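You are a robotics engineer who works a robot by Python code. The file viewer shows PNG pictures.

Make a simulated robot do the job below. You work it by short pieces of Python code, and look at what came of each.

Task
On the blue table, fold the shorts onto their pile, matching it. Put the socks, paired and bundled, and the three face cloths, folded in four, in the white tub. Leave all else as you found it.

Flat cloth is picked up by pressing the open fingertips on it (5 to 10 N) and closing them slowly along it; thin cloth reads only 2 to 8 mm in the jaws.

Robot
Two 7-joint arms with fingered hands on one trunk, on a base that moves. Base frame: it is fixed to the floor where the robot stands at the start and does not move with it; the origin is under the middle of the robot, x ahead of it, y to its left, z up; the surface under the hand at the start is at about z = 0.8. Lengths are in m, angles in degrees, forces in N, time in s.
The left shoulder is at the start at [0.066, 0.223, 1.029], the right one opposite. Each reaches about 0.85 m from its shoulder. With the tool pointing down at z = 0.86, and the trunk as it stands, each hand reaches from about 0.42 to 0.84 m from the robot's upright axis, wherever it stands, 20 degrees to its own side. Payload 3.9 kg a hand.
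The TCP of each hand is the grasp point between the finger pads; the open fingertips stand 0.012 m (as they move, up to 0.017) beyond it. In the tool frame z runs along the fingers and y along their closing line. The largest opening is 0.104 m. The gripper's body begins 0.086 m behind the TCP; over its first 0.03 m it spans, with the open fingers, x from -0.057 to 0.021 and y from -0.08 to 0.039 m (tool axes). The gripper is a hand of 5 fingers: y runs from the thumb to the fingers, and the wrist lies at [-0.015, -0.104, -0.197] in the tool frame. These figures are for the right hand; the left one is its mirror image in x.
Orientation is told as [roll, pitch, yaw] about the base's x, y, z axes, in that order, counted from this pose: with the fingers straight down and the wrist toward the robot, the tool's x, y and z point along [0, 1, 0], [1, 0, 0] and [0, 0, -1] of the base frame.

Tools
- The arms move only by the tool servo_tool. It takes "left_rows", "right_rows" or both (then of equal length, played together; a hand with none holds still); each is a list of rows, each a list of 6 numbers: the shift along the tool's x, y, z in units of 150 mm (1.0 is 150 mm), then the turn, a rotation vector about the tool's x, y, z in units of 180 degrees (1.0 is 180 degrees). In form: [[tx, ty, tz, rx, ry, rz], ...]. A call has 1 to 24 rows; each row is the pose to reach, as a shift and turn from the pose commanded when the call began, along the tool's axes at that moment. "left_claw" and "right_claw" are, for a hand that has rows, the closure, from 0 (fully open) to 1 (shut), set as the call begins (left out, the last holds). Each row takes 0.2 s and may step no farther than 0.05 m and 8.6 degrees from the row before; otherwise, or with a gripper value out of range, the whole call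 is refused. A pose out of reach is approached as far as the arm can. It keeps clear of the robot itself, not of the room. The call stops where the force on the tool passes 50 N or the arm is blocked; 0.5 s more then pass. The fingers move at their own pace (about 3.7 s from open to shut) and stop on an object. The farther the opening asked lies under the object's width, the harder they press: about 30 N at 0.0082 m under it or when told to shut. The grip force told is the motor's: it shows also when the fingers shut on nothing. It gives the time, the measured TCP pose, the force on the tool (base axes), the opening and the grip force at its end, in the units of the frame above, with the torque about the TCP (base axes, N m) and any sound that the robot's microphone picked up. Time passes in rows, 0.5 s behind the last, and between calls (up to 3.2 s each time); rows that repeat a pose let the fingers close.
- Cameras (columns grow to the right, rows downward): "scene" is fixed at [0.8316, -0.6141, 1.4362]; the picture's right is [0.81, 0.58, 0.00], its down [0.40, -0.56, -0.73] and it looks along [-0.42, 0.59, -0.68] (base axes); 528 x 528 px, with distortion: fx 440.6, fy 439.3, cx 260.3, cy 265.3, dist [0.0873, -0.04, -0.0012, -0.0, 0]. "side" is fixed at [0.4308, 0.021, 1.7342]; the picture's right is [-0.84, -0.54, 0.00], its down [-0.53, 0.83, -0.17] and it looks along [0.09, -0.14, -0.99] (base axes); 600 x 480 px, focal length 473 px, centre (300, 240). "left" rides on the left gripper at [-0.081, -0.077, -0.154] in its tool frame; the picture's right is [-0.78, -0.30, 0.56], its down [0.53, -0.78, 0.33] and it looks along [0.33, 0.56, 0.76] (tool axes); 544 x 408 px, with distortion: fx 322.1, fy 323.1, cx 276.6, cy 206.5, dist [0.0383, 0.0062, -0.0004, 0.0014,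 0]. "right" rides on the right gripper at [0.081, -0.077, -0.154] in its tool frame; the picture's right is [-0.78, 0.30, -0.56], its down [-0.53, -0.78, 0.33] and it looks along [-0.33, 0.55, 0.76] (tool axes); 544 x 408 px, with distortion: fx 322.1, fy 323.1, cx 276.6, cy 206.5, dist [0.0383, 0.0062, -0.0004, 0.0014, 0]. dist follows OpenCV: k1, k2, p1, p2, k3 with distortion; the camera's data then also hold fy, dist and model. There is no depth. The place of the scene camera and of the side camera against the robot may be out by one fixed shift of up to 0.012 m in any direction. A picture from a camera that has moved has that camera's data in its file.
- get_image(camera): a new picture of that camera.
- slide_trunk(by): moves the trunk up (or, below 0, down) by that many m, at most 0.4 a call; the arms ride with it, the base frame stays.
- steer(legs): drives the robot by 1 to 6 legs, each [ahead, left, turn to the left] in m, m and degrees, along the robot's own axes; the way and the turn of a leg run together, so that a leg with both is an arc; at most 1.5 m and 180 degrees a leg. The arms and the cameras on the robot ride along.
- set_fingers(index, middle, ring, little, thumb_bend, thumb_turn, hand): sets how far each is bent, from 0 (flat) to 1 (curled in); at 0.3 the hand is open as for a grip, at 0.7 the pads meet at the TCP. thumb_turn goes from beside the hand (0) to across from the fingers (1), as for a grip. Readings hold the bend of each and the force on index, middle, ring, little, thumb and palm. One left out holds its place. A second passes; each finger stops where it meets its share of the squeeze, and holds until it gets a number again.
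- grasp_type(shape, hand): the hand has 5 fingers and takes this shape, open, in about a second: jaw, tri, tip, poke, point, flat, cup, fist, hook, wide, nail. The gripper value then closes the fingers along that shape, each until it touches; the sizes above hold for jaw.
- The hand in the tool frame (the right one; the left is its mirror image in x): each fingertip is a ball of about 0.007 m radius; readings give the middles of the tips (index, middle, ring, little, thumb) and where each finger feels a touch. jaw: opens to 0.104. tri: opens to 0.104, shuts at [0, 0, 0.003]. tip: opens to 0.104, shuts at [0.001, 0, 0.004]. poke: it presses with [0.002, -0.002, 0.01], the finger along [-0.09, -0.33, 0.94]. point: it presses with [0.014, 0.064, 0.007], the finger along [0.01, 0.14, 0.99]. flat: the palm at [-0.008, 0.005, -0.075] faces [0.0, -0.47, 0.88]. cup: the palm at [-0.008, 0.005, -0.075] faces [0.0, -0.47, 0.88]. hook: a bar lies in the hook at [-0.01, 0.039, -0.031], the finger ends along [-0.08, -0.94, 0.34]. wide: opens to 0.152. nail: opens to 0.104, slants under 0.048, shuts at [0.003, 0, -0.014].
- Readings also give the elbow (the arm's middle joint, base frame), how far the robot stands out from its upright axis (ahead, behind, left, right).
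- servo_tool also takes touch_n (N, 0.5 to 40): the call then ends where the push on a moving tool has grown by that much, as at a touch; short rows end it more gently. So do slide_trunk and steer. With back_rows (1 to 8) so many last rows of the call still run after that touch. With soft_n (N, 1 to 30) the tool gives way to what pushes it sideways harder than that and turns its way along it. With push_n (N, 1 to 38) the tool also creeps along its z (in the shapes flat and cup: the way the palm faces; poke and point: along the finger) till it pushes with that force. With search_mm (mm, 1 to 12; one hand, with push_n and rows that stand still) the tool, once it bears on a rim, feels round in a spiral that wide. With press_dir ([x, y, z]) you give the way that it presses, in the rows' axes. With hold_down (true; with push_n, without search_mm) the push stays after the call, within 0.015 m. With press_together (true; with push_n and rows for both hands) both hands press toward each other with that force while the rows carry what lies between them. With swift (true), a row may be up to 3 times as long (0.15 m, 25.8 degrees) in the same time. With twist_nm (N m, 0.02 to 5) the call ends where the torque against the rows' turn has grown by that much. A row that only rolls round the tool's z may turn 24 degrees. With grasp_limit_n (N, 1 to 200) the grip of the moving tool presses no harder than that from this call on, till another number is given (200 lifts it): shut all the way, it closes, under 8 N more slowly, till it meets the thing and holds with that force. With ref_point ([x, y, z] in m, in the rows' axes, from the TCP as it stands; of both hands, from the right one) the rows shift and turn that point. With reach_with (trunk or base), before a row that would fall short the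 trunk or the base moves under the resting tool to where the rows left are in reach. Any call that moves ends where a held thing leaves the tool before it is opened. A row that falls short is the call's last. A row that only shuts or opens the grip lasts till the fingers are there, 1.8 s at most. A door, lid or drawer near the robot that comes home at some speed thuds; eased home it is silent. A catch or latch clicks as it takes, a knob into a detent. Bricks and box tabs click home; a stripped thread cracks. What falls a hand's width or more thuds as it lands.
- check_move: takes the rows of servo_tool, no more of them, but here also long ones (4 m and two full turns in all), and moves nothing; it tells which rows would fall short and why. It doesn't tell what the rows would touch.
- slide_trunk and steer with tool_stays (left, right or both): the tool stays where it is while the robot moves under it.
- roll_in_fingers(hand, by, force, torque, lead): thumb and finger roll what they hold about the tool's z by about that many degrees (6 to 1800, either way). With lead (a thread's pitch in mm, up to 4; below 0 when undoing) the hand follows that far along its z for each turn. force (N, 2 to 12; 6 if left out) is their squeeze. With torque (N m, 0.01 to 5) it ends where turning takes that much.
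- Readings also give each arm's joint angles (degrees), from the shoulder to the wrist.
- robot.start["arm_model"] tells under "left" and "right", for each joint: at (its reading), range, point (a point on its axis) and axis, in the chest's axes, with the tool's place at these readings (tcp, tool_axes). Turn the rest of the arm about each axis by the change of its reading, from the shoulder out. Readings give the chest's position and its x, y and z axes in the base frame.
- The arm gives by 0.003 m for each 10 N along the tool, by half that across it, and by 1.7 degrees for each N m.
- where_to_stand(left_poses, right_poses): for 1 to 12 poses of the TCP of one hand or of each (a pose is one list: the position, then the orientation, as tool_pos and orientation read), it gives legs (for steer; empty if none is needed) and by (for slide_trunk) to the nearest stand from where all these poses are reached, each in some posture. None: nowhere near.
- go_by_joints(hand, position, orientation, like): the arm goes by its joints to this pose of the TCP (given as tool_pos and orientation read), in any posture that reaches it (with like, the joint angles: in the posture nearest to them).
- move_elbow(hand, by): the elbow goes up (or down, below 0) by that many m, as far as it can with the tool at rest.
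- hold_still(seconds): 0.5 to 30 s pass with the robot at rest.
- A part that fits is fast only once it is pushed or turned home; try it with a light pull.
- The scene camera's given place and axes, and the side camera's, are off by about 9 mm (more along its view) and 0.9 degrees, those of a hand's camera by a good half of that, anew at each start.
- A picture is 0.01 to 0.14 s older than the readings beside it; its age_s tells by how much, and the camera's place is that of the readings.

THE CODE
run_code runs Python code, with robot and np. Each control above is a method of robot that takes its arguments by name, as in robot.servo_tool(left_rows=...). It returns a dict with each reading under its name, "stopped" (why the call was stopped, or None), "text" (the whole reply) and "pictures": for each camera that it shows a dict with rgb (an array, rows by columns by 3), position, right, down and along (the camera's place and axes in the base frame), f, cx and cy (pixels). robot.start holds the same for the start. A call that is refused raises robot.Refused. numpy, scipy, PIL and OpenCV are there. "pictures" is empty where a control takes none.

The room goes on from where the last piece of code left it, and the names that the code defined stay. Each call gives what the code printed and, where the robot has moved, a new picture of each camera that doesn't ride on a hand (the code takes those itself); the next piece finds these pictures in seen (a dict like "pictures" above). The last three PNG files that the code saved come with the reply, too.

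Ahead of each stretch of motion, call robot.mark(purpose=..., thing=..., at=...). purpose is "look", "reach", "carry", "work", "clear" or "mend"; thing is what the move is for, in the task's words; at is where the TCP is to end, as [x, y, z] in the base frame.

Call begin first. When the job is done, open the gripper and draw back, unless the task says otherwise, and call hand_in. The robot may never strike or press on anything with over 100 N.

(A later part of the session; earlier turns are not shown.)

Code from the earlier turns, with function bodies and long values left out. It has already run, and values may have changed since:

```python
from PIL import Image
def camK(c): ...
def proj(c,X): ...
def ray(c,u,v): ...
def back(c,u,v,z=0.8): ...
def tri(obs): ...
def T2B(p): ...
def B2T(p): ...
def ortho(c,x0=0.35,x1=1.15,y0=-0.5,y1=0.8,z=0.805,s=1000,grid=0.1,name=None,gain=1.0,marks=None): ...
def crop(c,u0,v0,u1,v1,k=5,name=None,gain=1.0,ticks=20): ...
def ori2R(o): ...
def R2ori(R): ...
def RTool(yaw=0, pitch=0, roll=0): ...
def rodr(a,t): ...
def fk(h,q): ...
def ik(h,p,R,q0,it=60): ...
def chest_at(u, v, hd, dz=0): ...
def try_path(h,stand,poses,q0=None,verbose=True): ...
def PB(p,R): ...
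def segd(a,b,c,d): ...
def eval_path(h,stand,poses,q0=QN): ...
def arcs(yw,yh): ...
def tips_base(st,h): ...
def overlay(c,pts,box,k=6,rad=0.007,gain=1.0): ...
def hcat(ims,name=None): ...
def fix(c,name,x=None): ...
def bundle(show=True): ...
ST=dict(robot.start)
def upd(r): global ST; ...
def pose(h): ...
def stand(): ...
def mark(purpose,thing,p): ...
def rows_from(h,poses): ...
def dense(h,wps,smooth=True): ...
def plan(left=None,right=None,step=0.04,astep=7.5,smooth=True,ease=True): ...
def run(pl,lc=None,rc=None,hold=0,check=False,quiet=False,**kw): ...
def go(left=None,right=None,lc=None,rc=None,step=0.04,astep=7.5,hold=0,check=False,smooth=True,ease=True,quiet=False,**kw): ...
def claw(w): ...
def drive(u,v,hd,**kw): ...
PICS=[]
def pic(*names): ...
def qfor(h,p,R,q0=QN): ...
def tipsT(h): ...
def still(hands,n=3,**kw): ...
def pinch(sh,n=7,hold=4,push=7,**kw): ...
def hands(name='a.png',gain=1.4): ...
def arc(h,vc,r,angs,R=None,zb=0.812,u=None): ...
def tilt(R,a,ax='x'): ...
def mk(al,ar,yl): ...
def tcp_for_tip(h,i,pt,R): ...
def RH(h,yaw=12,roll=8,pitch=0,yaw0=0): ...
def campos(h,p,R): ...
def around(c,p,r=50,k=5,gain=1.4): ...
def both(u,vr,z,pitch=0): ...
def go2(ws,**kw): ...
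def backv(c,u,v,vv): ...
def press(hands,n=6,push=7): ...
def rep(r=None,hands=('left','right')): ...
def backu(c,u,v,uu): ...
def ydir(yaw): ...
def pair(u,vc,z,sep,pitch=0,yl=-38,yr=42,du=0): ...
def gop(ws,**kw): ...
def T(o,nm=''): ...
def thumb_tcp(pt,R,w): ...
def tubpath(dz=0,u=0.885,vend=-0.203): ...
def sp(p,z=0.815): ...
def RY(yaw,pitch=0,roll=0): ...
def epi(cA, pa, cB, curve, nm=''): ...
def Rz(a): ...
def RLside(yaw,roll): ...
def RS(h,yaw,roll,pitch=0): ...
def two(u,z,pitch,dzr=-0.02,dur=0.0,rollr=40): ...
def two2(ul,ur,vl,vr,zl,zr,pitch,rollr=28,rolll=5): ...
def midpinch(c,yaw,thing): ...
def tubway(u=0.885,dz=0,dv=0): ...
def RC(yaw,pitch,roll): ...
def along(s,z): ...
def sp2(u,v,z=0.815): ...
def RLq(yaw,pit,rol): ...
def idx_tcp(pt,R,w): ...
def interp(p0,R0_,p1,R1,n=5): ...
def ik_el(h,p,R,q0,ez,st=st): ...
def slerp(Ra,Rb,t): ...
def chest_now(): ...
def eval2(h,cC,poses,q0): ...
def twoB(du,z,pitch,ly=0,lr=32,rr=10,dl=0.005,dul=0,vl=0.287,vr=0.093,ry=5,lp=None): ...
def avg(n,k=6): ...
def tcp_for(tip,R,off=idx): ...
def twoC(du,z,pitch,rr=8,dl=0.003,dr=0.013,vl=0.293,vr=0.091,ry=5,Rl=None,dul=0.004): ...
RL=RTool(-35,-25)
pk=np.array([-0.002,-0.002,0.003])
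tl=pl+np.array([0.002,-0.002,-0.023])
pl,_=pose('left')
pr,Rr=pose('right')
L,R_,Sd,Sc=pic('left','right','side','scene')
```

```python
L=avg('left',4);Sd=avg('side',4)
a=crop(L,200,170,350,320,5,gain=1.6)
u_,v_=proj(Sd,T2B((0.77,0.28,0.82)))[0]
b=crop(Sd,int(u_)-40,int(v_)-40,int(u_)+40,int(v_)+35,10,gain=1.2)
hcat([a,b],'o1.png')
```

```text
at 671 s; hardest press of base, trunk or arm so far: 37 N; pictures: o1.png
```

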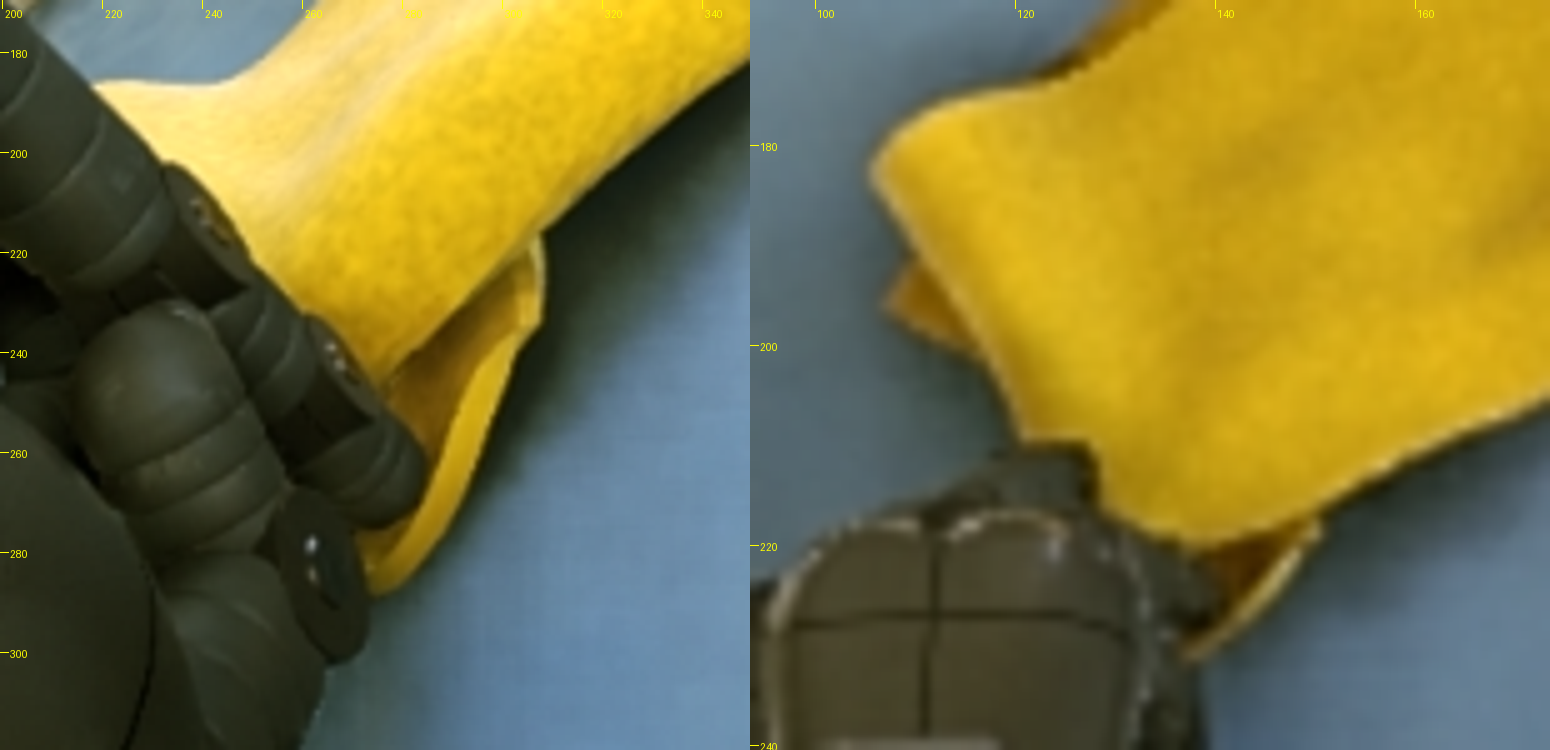

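```python
pl,_=pose('left')
mark('mend','yellow face cloth',pl+np.array([-0.01,0.045,0.05]))
go(left=[(pl+np.array([-0.002,0.006,0.025]),RL),(pl+np.array([-0.01,0.045,0.05]),RL)],step=0.025)
L,Sd,Sc=avg('left',3),avg('side',3),avg('scene',3)
u_,v_=proj(Sd,T2B((0.78,0.28,0.82)))[0]
b=crop(Sd,int(u_)-45,int(v_)-45,int(u_)+45,int(v_)+45,8,gain=1.2)
hcat([around(L,(0.77,0.28,0.82),120,3),b],'o1.png')
around(Sc,(0.80,0.27,0.82),50,8).save('o2.png')
```

```text
> hardest press of base, trunk or arm so far: 37 N
  > stops so far: 1
left t=672.0 [0.7281 0.3468 0.8584] rpy [ -0.1 -24.9 -35.2] F [-0.   0.6  0.9] w 0.0 g 0.0 q [ 96  52 -91 101  99 -25 -14] elb [0.32 0.59 1.01]
at 673 s; hardest press of base, trunk or arm so far: 37 N; pictures: scene, side, o1.png, o2.png
```

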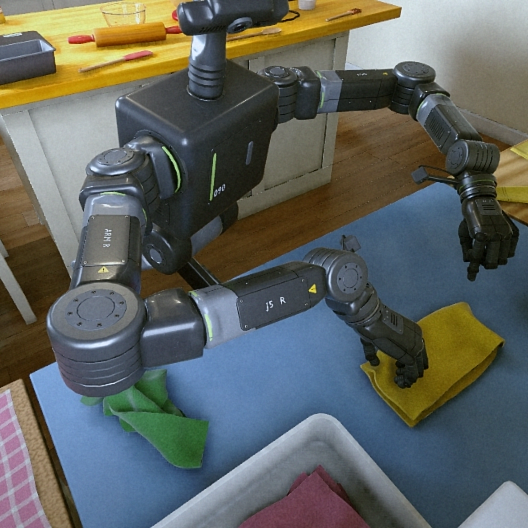

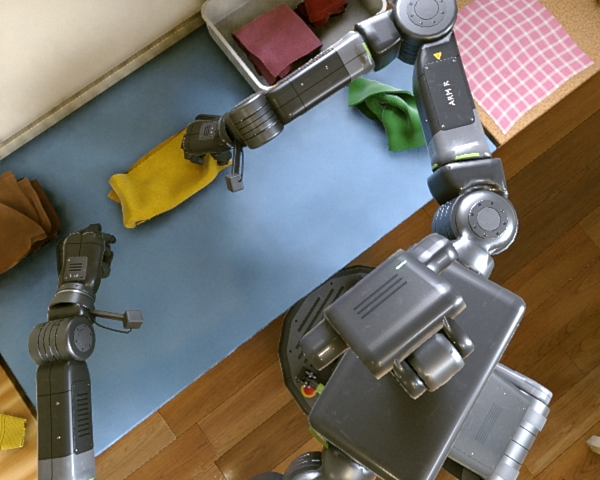

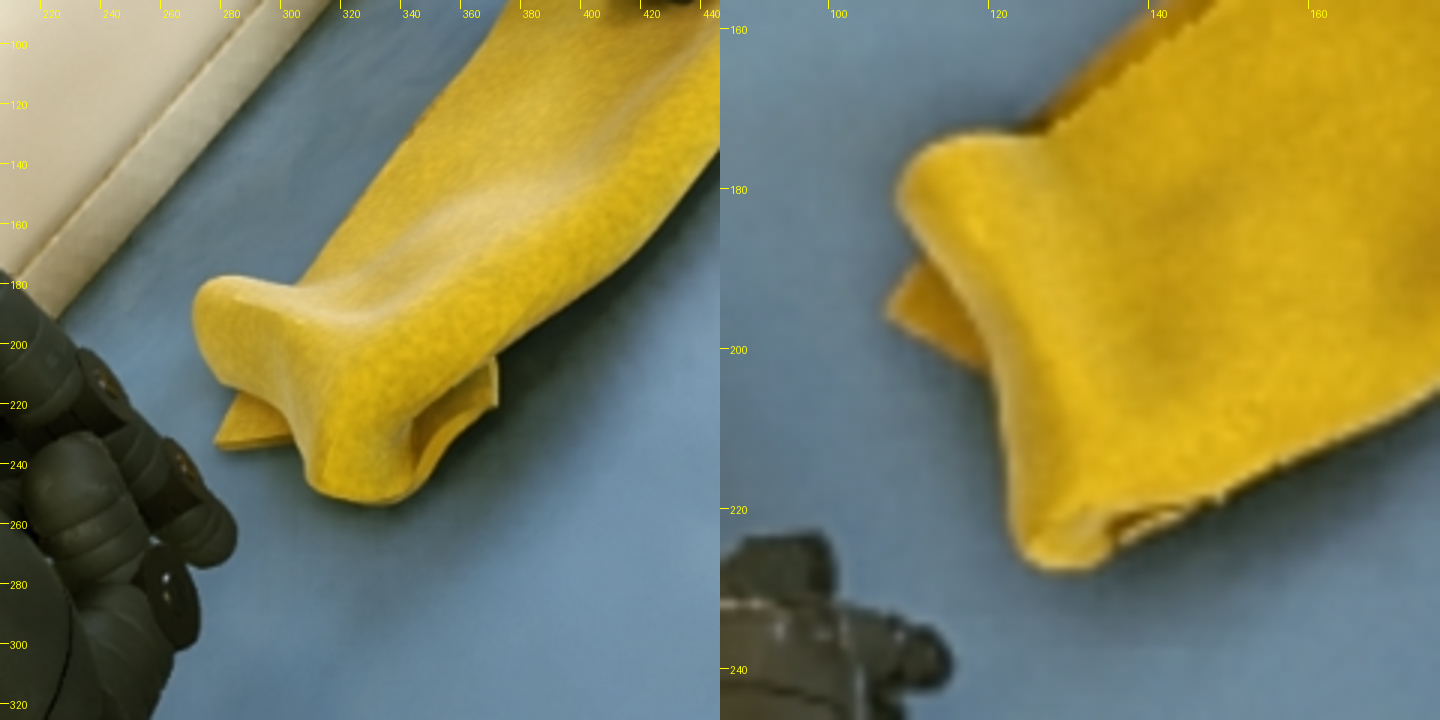

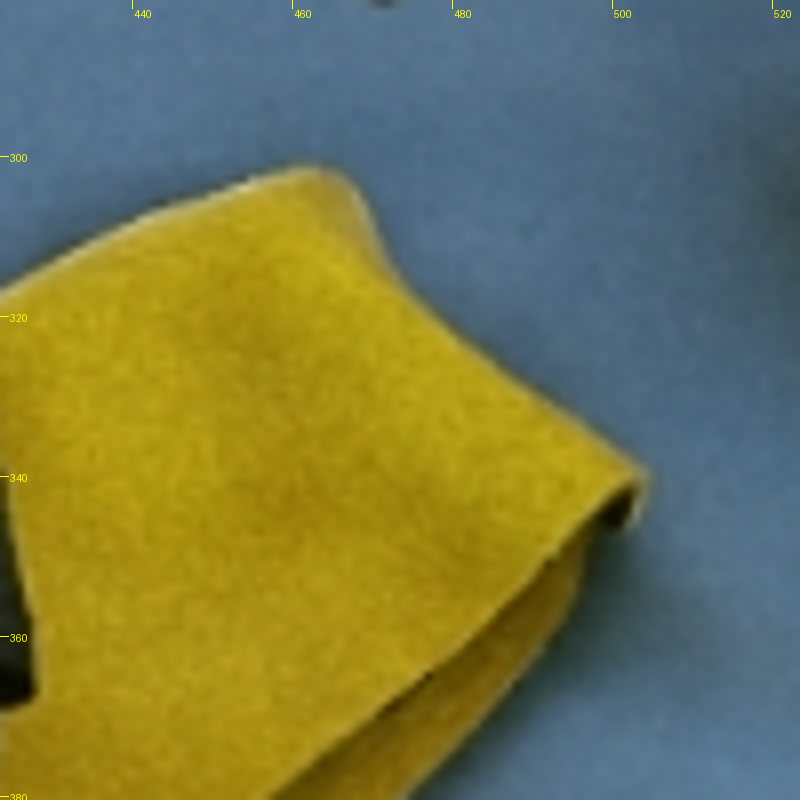

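```python
mark('reach','yellow face cloth',(0.788,0.172,0.86))
upd(robot.grasp_type(shape='jaw',hand='left'))
go(left=[((0.71,0.37,0.885),RTool(-35,-25)),((0.69,0.39,0.91),RTool(-35,-25))],right=[((0.762,0.112,0.85),RTool(50)),((0.788,0.17,0.862),RTool(88))],rc=claw(0.058),lc=claw(0.04),step=0.03)
L,R_,Sd,Sc=avg('left',2),avg('right',2),avg('side',3),avg('scene',3)
hcat([ortho(Sd,0.65,0.95,0.0,0.38,z=0.81,s=1500,grid=0.05,gain=1.2),Image.fromarray(L['rgb']),Image.fromarray(R_['rgb'])],'o1.png')
ortho(Sc,0.65,0.95,0.0,0.38,z=0.81,s=2000,grid=0.05,gain=1.2,name='o2.png')
```

```text
> hardest press of base, trunk or arm so far: 37 N
  > stops so far: 1
left t=675.9 [0.6899 0.3905 0.9097] rpy [  0.  -24.9 -34.7] F [-0.1  0.4  1. ] w 0.0399 g 0.0 q [100  61 -86 105 108 -33 -20] elb [0.27 0.61 1.03]
right t=675.9 [0.7879 0.1694 0.8584] rpy [ 0.2  0.  87.7] F [ 0.2  1.  -0.6] w 0.0581 g 0.0 q [103  37 -89  85 106 -58 -23] elb [ 0.67 -0.21  1.04]
Traceback (most recent call last):
  File "code263", line 5, in <module>
    hcat([ortho(Sd,0.65,0.95,0.0,0.38,z=0.81,s=1500,grid=0.05,gain=1.2),Image.fromarray(L['rgb']),Image.fromarray(R_['rgb'])],'o1.png')
                                                                        ~~~~~~~~~~~~~~~^^^^^^^^^^
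TypeError: Cannot handle this data type: (1, 1, 3), <f8
at 676 s; hardest press of base, trunk or arm so far: 37 N; pictures: scene, side
```

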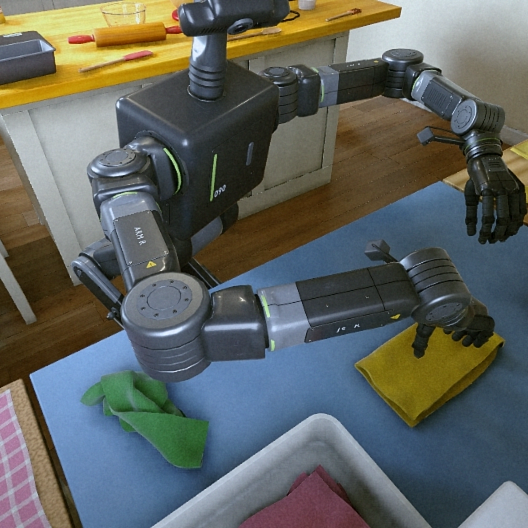

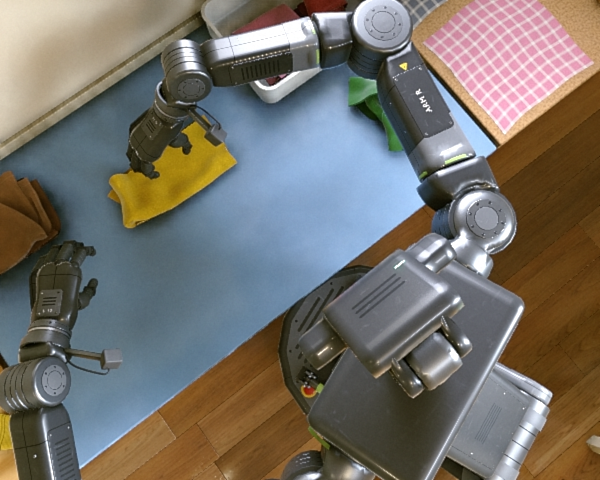

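```python
def I8(c,g=1.0): return Image.fromarray(np.clip(c['rgb']*g,0,255).astype(np.uint8))
hcat([ortho(Sd,0.65,0.95,0.0,0.38,z=0.81,s=1500,grid=0.05,gain=1.2),I8(L,1.3),I8(R_,1.3)],'o1.png')
ortho(Sc,0.65,0.95,0.0,0.38,z=0.81,s=2000,grid=0.05,gain=1.2,name='o2.png')
print(len(PICS),[k for k in PICS[-1].keys()])
```

```text
673 ['position', 'right', 'down', 'along', 'f', 'cx', 'cy', 'fy', 'dist', 'model', 'age_s', 'rgb', 'raw', 'name']
at 676 s; hardest press of base, trunk or arm so far: 37 N; pictures: o1.png, o2.png
```

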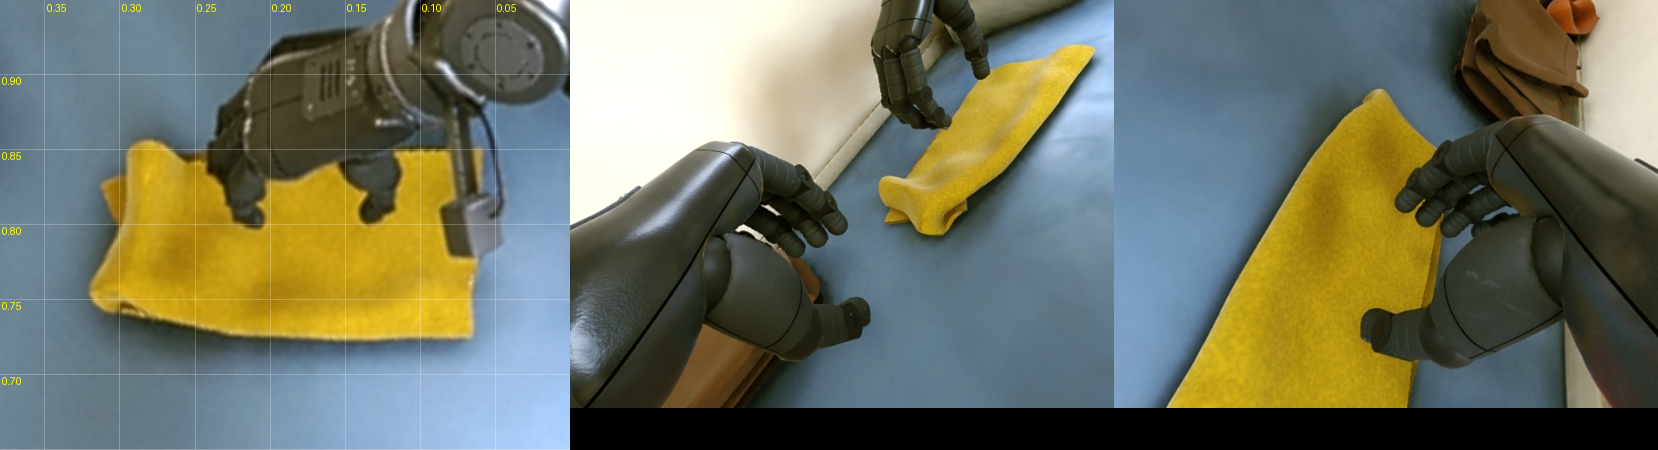

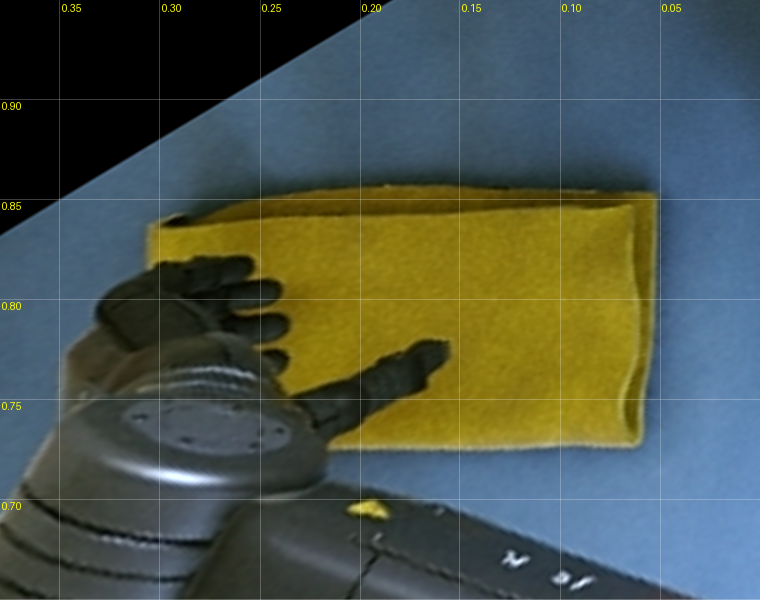

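```python
mark('reach','yellow face cloth',(0.786,0.170,0.817))
go(right=[((0.786,0.170,0.823),RTool(90))],step=0.02,quiet=True)
press(['right'],5,9)
print(np.round(tipsT('right'),4))
pinch({'right':(0,0,0)},n=1,hold=1,push=9)
print(np.round(tipsT('right'),4))
L,R_,Sd,Sc=avg('left',2),avg('right',2),avg('side',3),avg('scene',3)
hcat([ortho(Sd,0.65,0.95,0.0,0.38,z=0.81,s=1500,grid=0.05,gain=1.2),around(L,(0.785,0.2,0.82),110,2),I8(R_,1.3)],'o1.png')
around(Sc,(0.80,0.17,0.81),80,5).save('o2.png')
```

```text
> hardest press of base, trunk or arm so far: 37 N
  > stops so far: 1
right t=678.1 [0.7863 0.1699 0.8161] rpy [-0.3  0.  89.9] F [-0.7 -0.7  9.5] w 0.0581 g 0.2 q [ 98  36 -89  84 104 -55 -27] elb [ 0.67 -0.21  1.02]
[[0.7804 0.2062 0.8121]
 [0.7972 0.2054 0.8126]
 [0.8142 0.2069 0.8161]
 [0.8283 0.2081 0.8287]
 [0.7854 0.1324 0.8133]]
  > hardest press of base, trunk or arm so far: 37 N
  > stops so far: 1
right t=681.7 [0.7866 0.1707 0.8169] rpy [-0.3  0.  89.9] F [0.4 1.7 8.4] w 0.0 g 30.1 q [ 98  36 -89  84 104 -55 -27] elb [ 0.67 -0.21  1.02]
[[0.7815 0.1739 0.8136]
 [0.7994 0.1744 0.8123]
 [0.8152 0.172  0.8158]
 [0.8297 0.1719 0.8295]
 [0.7871 0.1531 0.8142]]
at 682 s; hardest press of base, trunk or arm so far: 37 N; pictures: scene, side, o1.png, o2.png
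```

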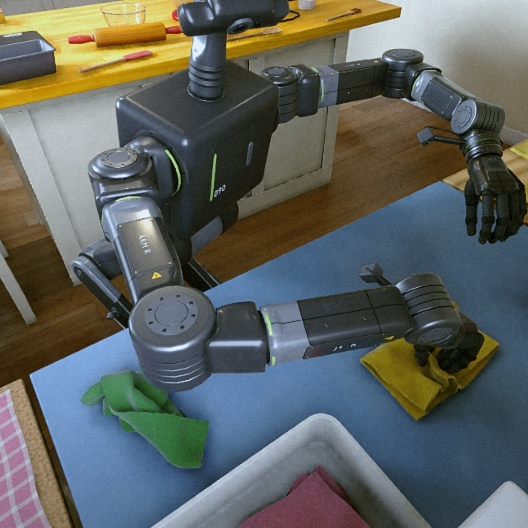

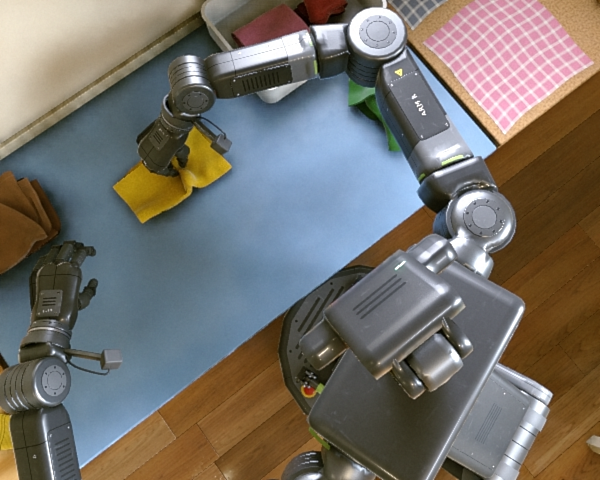

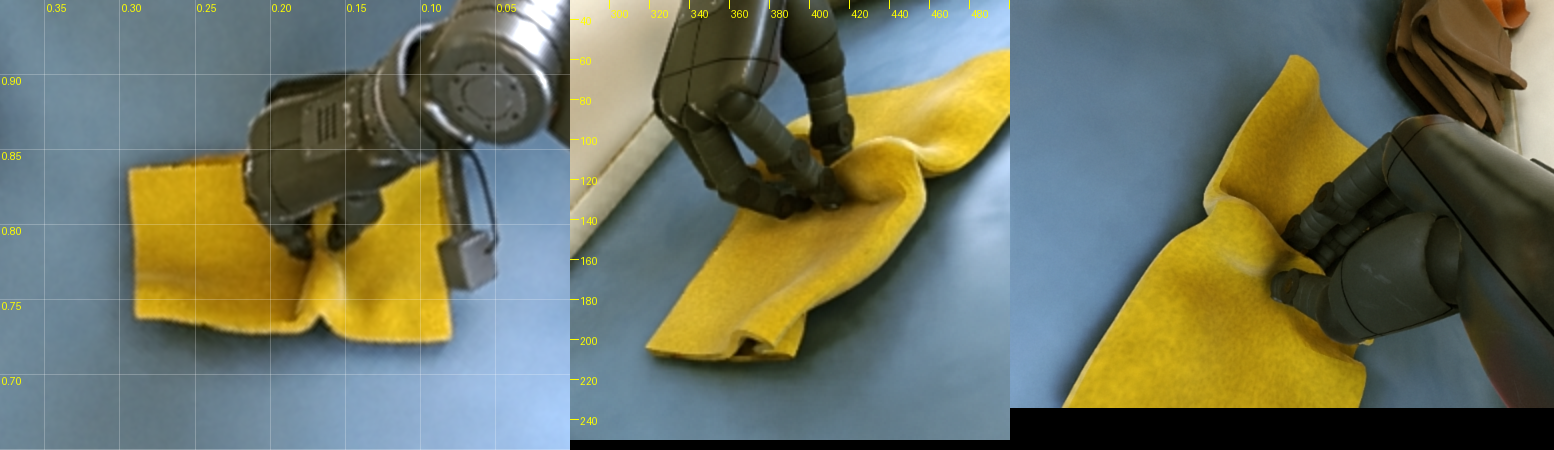

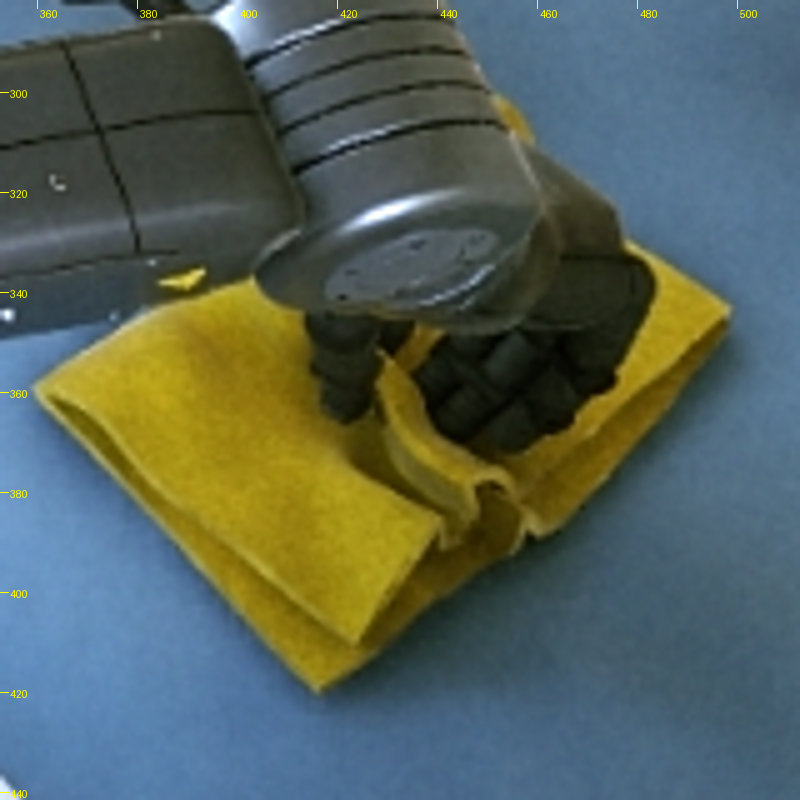

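```python
mark('work','yellow face cloth',(0.786,0.15,0.98))
go(right=[((0.786,0.168,0.88),RTool(90)),((0.786,0.15,0.98),RTool(90))],step=0.02)
print(np.round(tipsT('right'),4))
```

```text
> hardest press of base, trunk or arm so far: 37 N
  > stops so far: 1
right t=684.2 [0.7859 0.1485 0.9745] rpy [ 0.5  0.4 90. ] F [ 0.3  0.7 -0.4] w 0.0 g 30.0 q [113  37 -83  80 113 -72 -25] elb [ 0.66 -0.21  1.09]
[[0.7802 0.1507 0.9698]
 [0.7976 0.1514 0.9692]
 [0.8123 0.1488 0.9732]
 [0.8291 0.1499 0.9865]
 [0.7863 0.1315 0.9707]]
at 684 s; hardest press of base, trunk or arm so far: 37 N; pictures: scene, side
```

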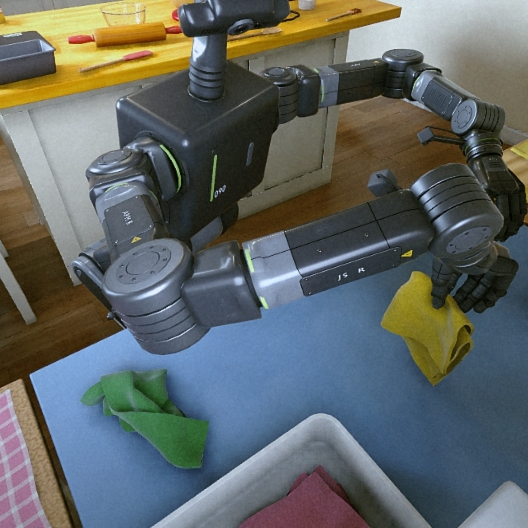

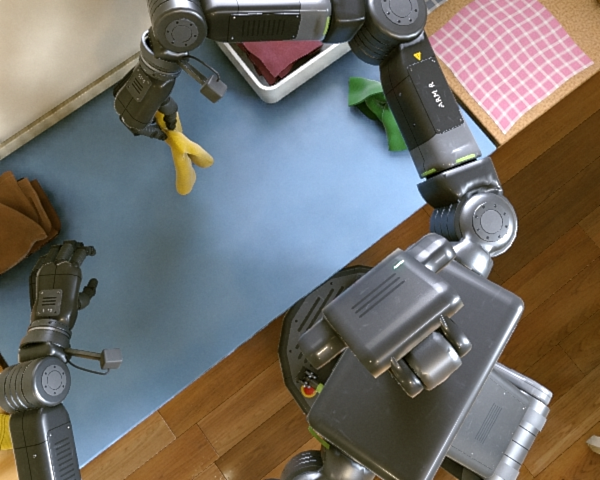

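```python
L,R_,Sd,Sc=avg('left',2),avg('right',2),avg('side',2),avg('scene',2)
hcat([I8(L,1.3),I8(R_,1.3)],'o1.png')
hcat([around(Sc,(0.786,0.15,0.90),80,5),around(Sd,(0.786,0.15,0.90),70,5)],'o2.png')
```

```text
at 685 s; hardest press of base, trunk or arm so far: 37 N; pictures: o1.png, o2.png
```

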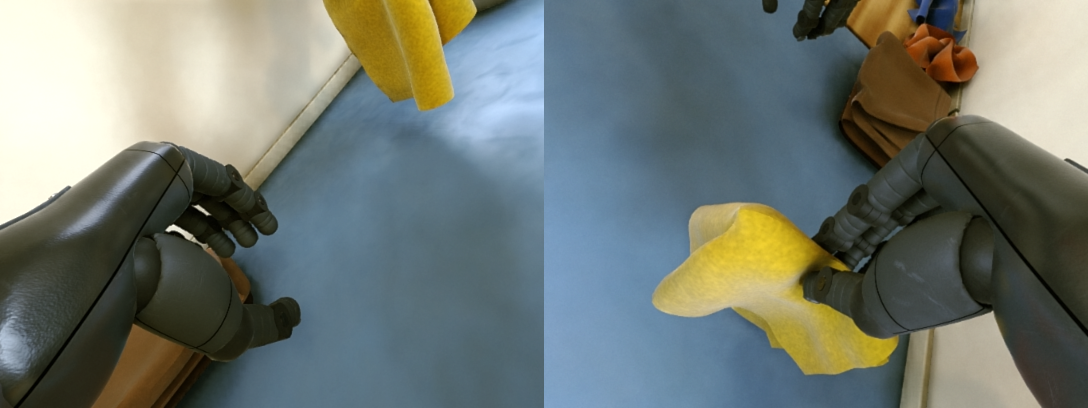

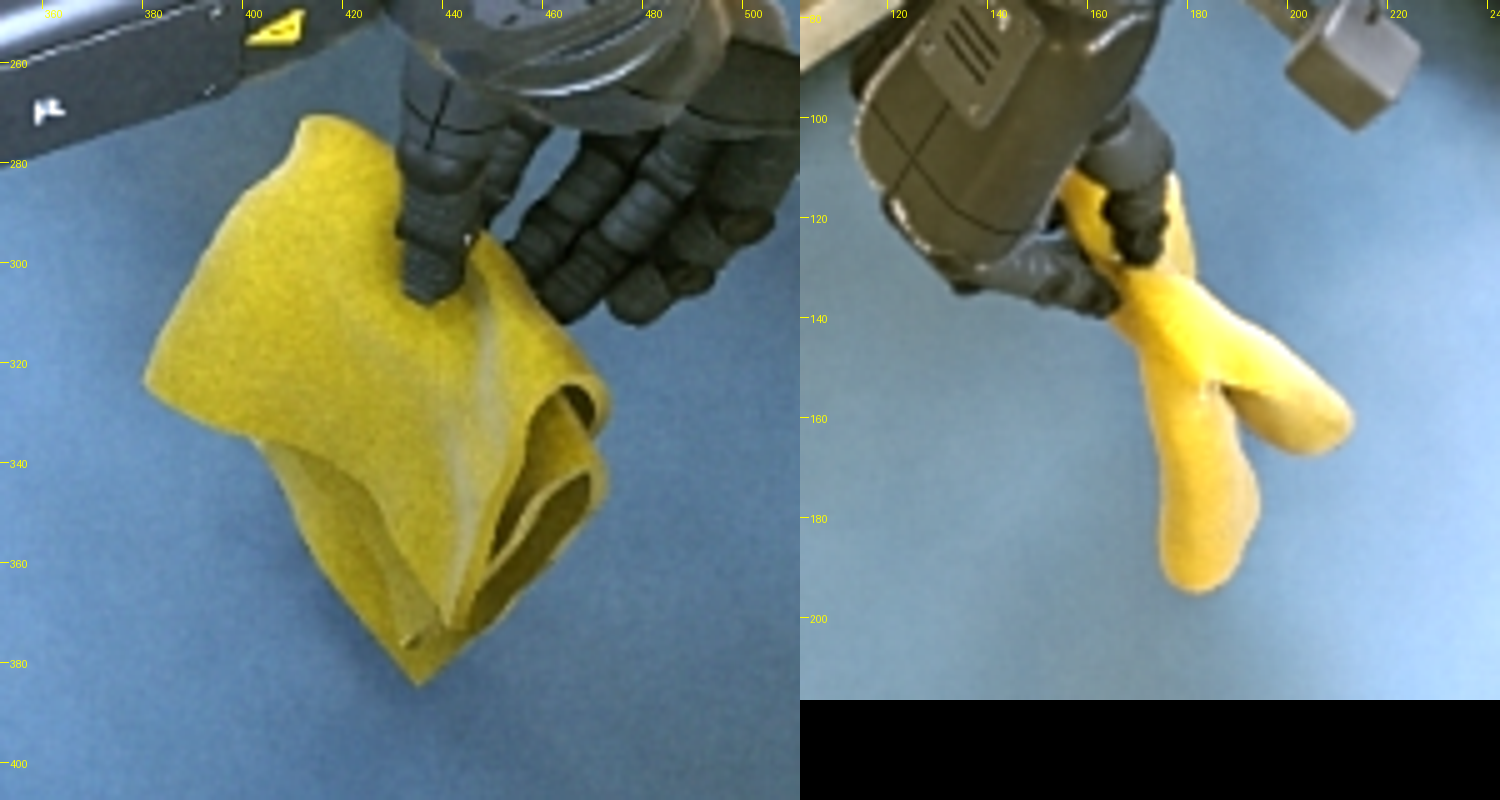

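```python
L,R_,Sd,Sc=avg('left',4),avg('right',4),avg('side',3),avg('scene',4)
hcat([crop(L,310,0,490,130,5,gain=1.5),crop(R_,90,180,370,390,3,gain=1.4)],'o1.png')
crop(Sc,375,262,480,392,7,name='o2.png',gain=1.5)
for c_ in (L,R_,Sc): print(np.round(B2T(c_['position']),3))
```

```text
[0.531 0.399 1.015]
[0.712 0.075 1.116]
[ 0.988 -0.308  1.433]
at 685 s; hardest press of base, trunk or arm so far: 37 N; pictures: o1.png, o2.png
```

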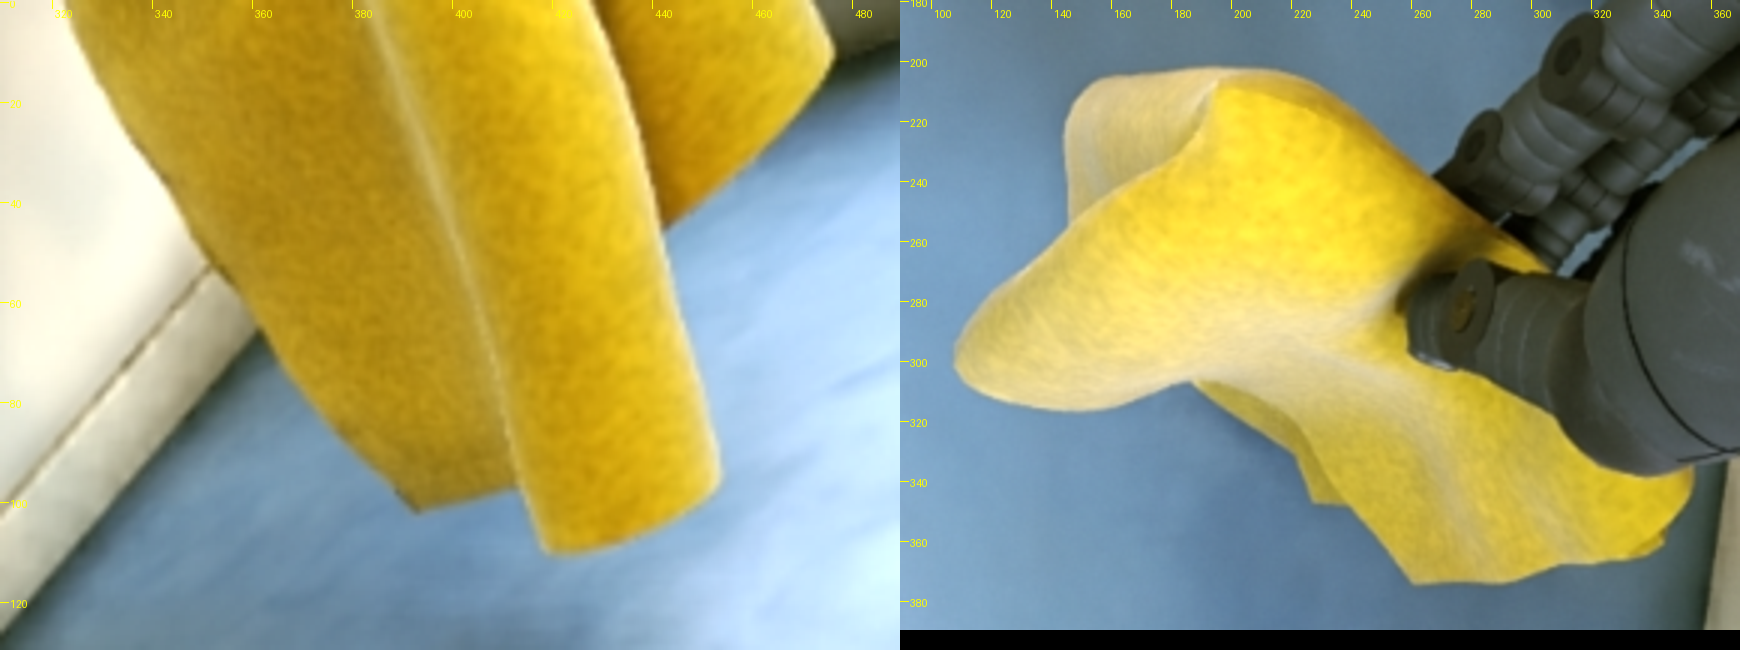

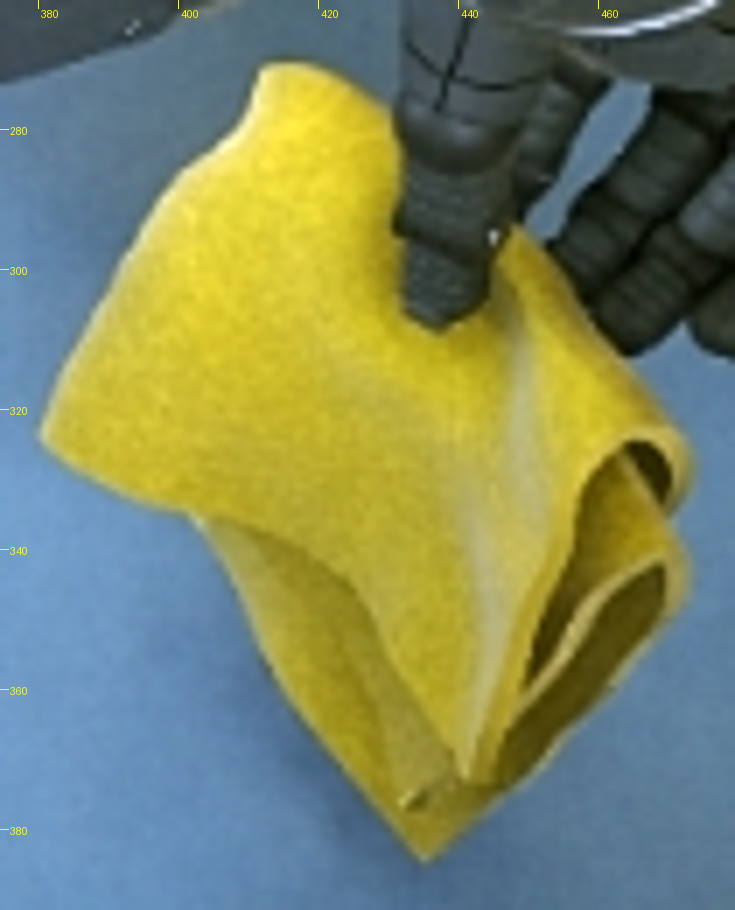

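```python
T([(L,394,102),(Sc,435,385)],'long far')
T([(L,436,106),(Sd,182,192)],'long crease')
T([(L,476,10),(Sc,380,323),(R_,107,298),(Sd,212,162)],'short crease')
T([(Sc,441,373),(R_,260,374)],'short far outer')
T([(Sc,432,377),(R_,227,347)],'short far inner')
T([(Sc,414,271),(R_,200,204)],'ridge near')
T([(Sc,466,324),(R_,352,340)],'ridge far')
pose('right')[0]
```

```text
long far [0.831 0.132 0.819] [[0.6, -0.2], [0.5, 0.0]]
long crease [0.727 0.189 0.85 ] [[0.5, -0.1], [-0.2, -0.1]]
short crease [0.725 0.109 0.882] [[-0.9, 0.5], [1.0, -0.3], [0.6, 0.8], [1.3, 0.4]]
short far outer [0.841 0.104 0.89 ] [[0.5, -0.1], [-0.8, 0.5]]
short far inner [0.827 0.117 0.85 ] [[0.2, -0.0], [-0.4, 0.2]]
ridge near [0.731 0.146 0.981] [[0.4, -0.1], [-1.1, 0.6]]
ridge far [0.836 0.124 0.979] [[1.3, -0.7], [-2.7, 2.1]]
at 685 s; hardest press of base, trunk or arm so far: 37 N; pictures: none, as the robot has not moved
```

```python
W=[((0.786,0.152,0.96),RTool(90,22)),((0.786,0.18,0.932),RTool(90,26)),((0.786,0.212,0.905),RTool(90,26))]
o=eval2('right',chest_now(),[(np.array(p),R) for p,R in W+[((0.786,0.26,0.835),RTool(90,22))]],ST['right_joint angles']);print(o[0])
if o[0]>3:
    mark('work','yellow face cloth',(0.786,0.212,0.905))
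    go(right=W,step=0.014,astep=5)
    L,R_,Sd,Sc=avg('left',2),avg('right',2),avg('side',2),avg('scene',2)
    hcat([around(L,(0.786,0.17,0.85),100,4),I8(R_,1.3)],'o1.png')
    hcat([around(Sc,(0.786,0.16,0.85),70,5),ortho(Sd,0.65,0.95,0.0,0.38,z=0.81,s=2000,grid=0.05,gain=1.2)],'o2.png')
```

```text
24.558083122223906
  > hardest press of base, trunk or arm so far: 37 N
  > stops so far: 1
right t=688.1 [0.787  0.2126 0.9048] rpy [-0.3 26.2 90. ] F [0.2 0.9 0. ] w 0.0 g 29.9 q [113  11 -94  57 105 -85 -24] elb [ 0.66 -0.06  1.1 ]
at 689 s; hardest press of base, trunk or arm so far: 37 N; pictures: scene, side, o1.png, o2.png
```

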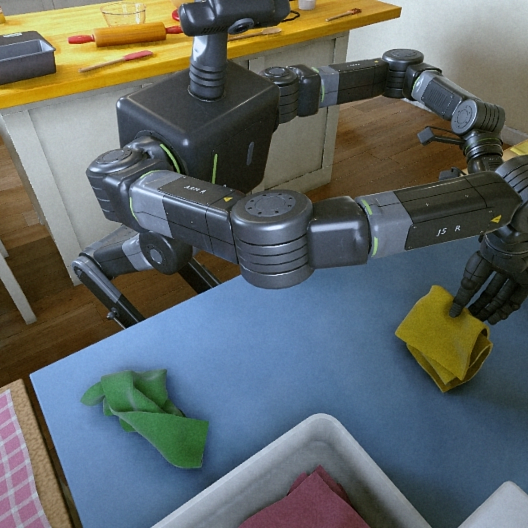

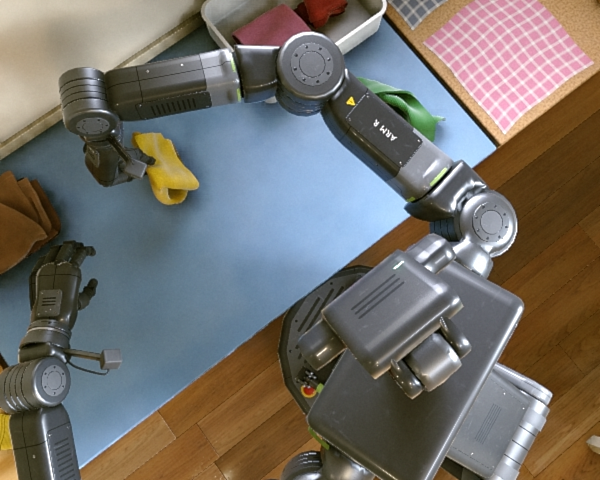

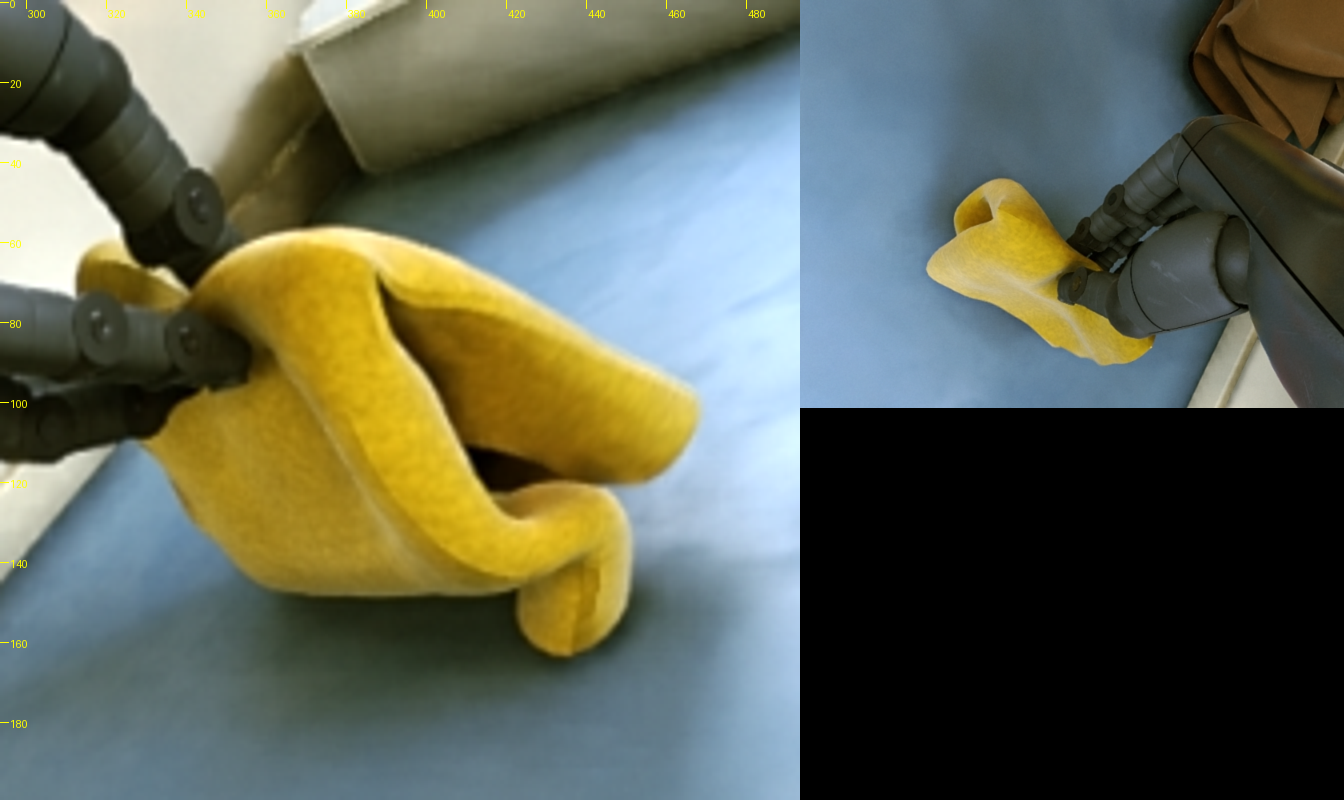

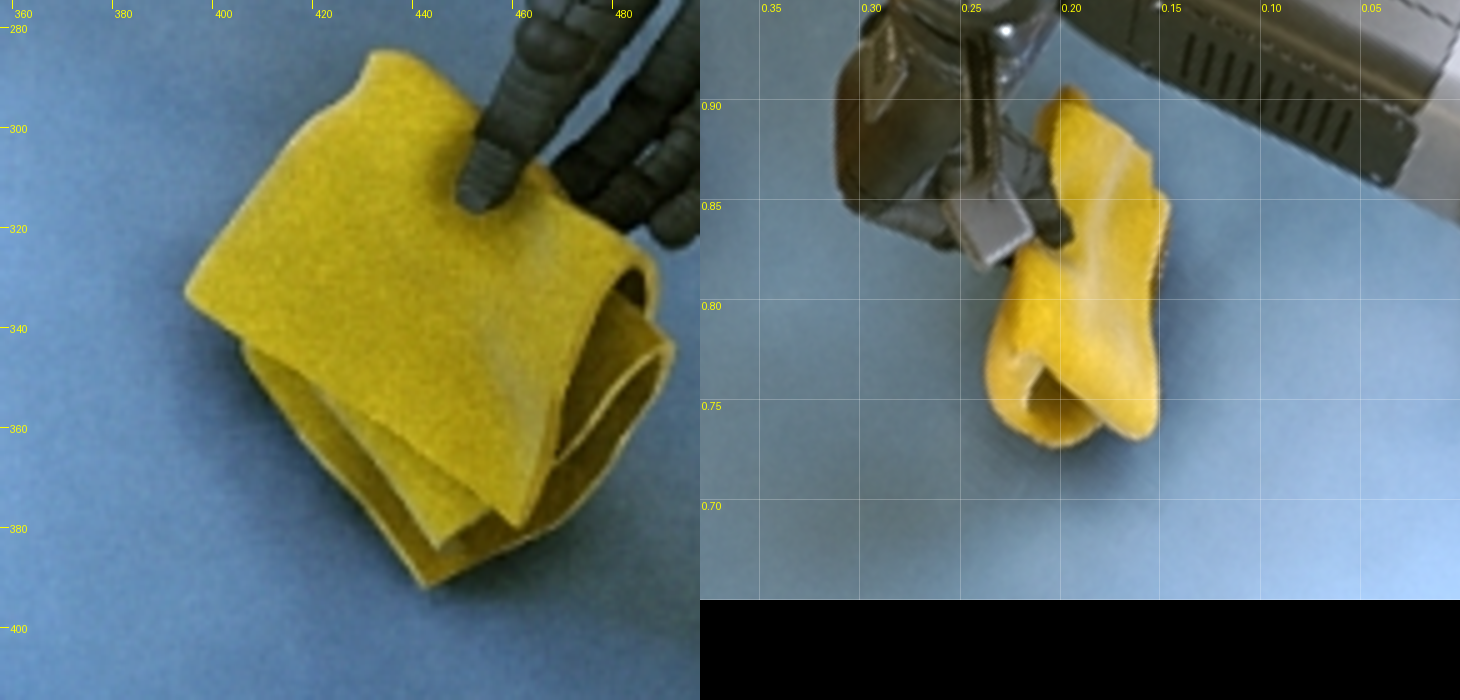

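```python
for z in (0.804,0.815,0.83):
    print(z,[np.round(B2T(back(L,a,b,z))[:2],3).tolist() for a,b in [(435,162),(423,150),(450,140),(443,123)]],[np.round(B2T(back(Sc,a,b,z))[:2],3).tolist() for a,b in [(406,343),(443,392),(445,384)]])
T([(L,468,104),(Sc,394,333),(R_,127,266)],'short crease')
hcat([crop(L,400,100,470,175,9,gain=1.4),crop(R_,120,170,230,280,6,gain=1.4)],'o1.png')
```

```text
0.804 [[0.734, 0.213], [0.757, 0.198], [0.735, 0.184], [0.757, 0.159]] [[0.745, 0.169], [0.841, 0.142], [0.834, 0.156]]
0.815 [[0.724, 0.223], [0.745, 0.208], [0.725, 0.195], [0.745, 0.172]] [[0.749, 0.161], [0.844, 0.134], [0.837, 0.148]]
0.83 [[0.709, 0.236], [0.729, 0.222], [0.71, 0.21], [0.729, 0.189]] [[0.755, 0.149], [0.847, 0.123], [0.84, 0.137]]
short crease [0.727 0.155 0.822] [[0.5, -0.6], [0.5, 0.4], [-0.7, -0.7]]
at 689 s; hardest press of base, trunk or arm so far: 37 N; pictures: o1.png
```

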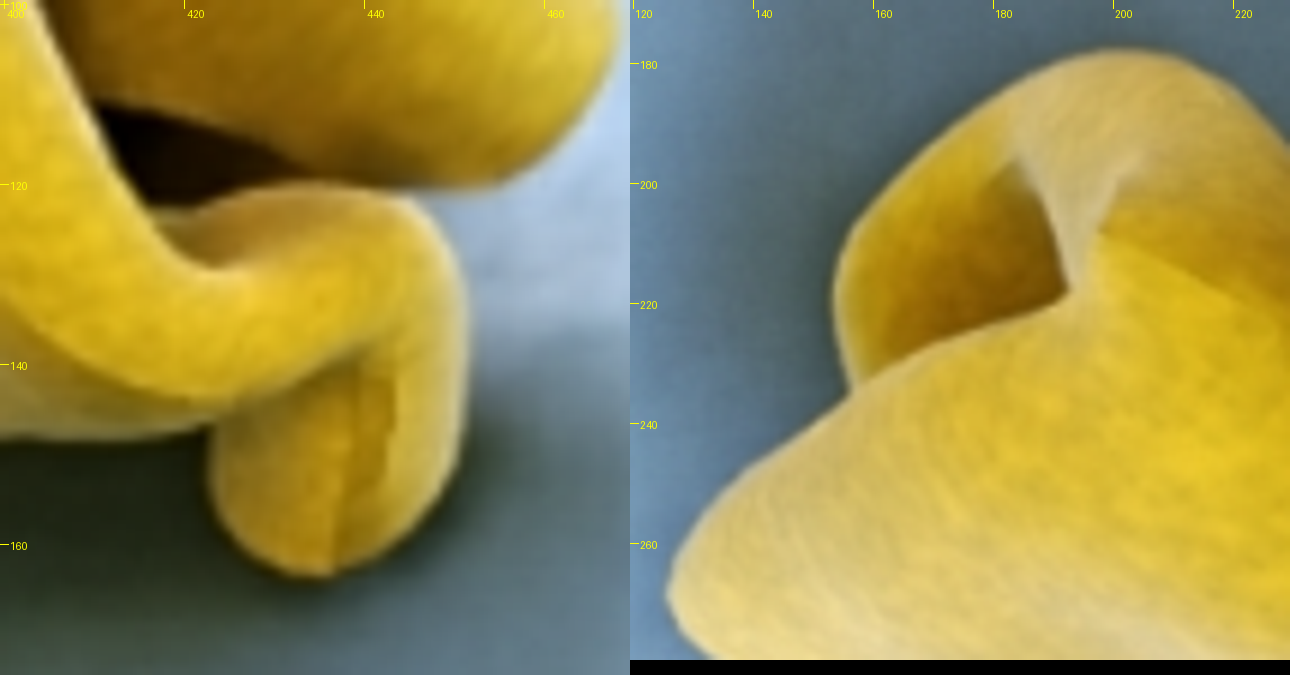

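```python
W=[((0.785,0.228,0.919),RTool(90,29)),((0.783,0.256,0.918),RTool(90,30))]
o=eval2('right',chest_now(),[(np.array(p),R) for p,R in W+[((0.783,0.28,0.885),RTool(90,24)),((0.783,0.305,0.835),RTool(90,10))]],ST['right_joint angles']);print(o[0])
if o[0]>1:
    mark('work','yellow face cloth',W[-1][0])
    go(right=W,step=0.012,astep=5)
    L,R_,Sd,Sc=avg('left',2),avg('right',2),avg('side',2),avg('scene',2)
    hcat([around(L,(0.786,0.22,0.85),100,4),I8(R_,1.3)],'o1.png')
    hcat([around(Sc,(0.786,0.2,0.85),70,5),ortho(Sd,0.65,0.95,0.0,0.38,z=0.81,s=2000,grid=0.05,gain=1.2)],'o2.png')
```

```text
18.135354775562604
  > hardest press of base, trunk or arm so far: 37 N
  > stops so far: 1
right t=690.5 [0.7828 0.2568 0.9183] rpy [-0.  29.5 90.2] F [ 0.5  1.2 -0.5] w 0.0 g 30.0 q [114  -2 -93  39 104 -91 -28] elb [0.63 0.01 1.1 ]
at 691 s; hardest press of base, trunk or arm so far: 37 N; pictures: scene, side, o1.png, o2.png
```

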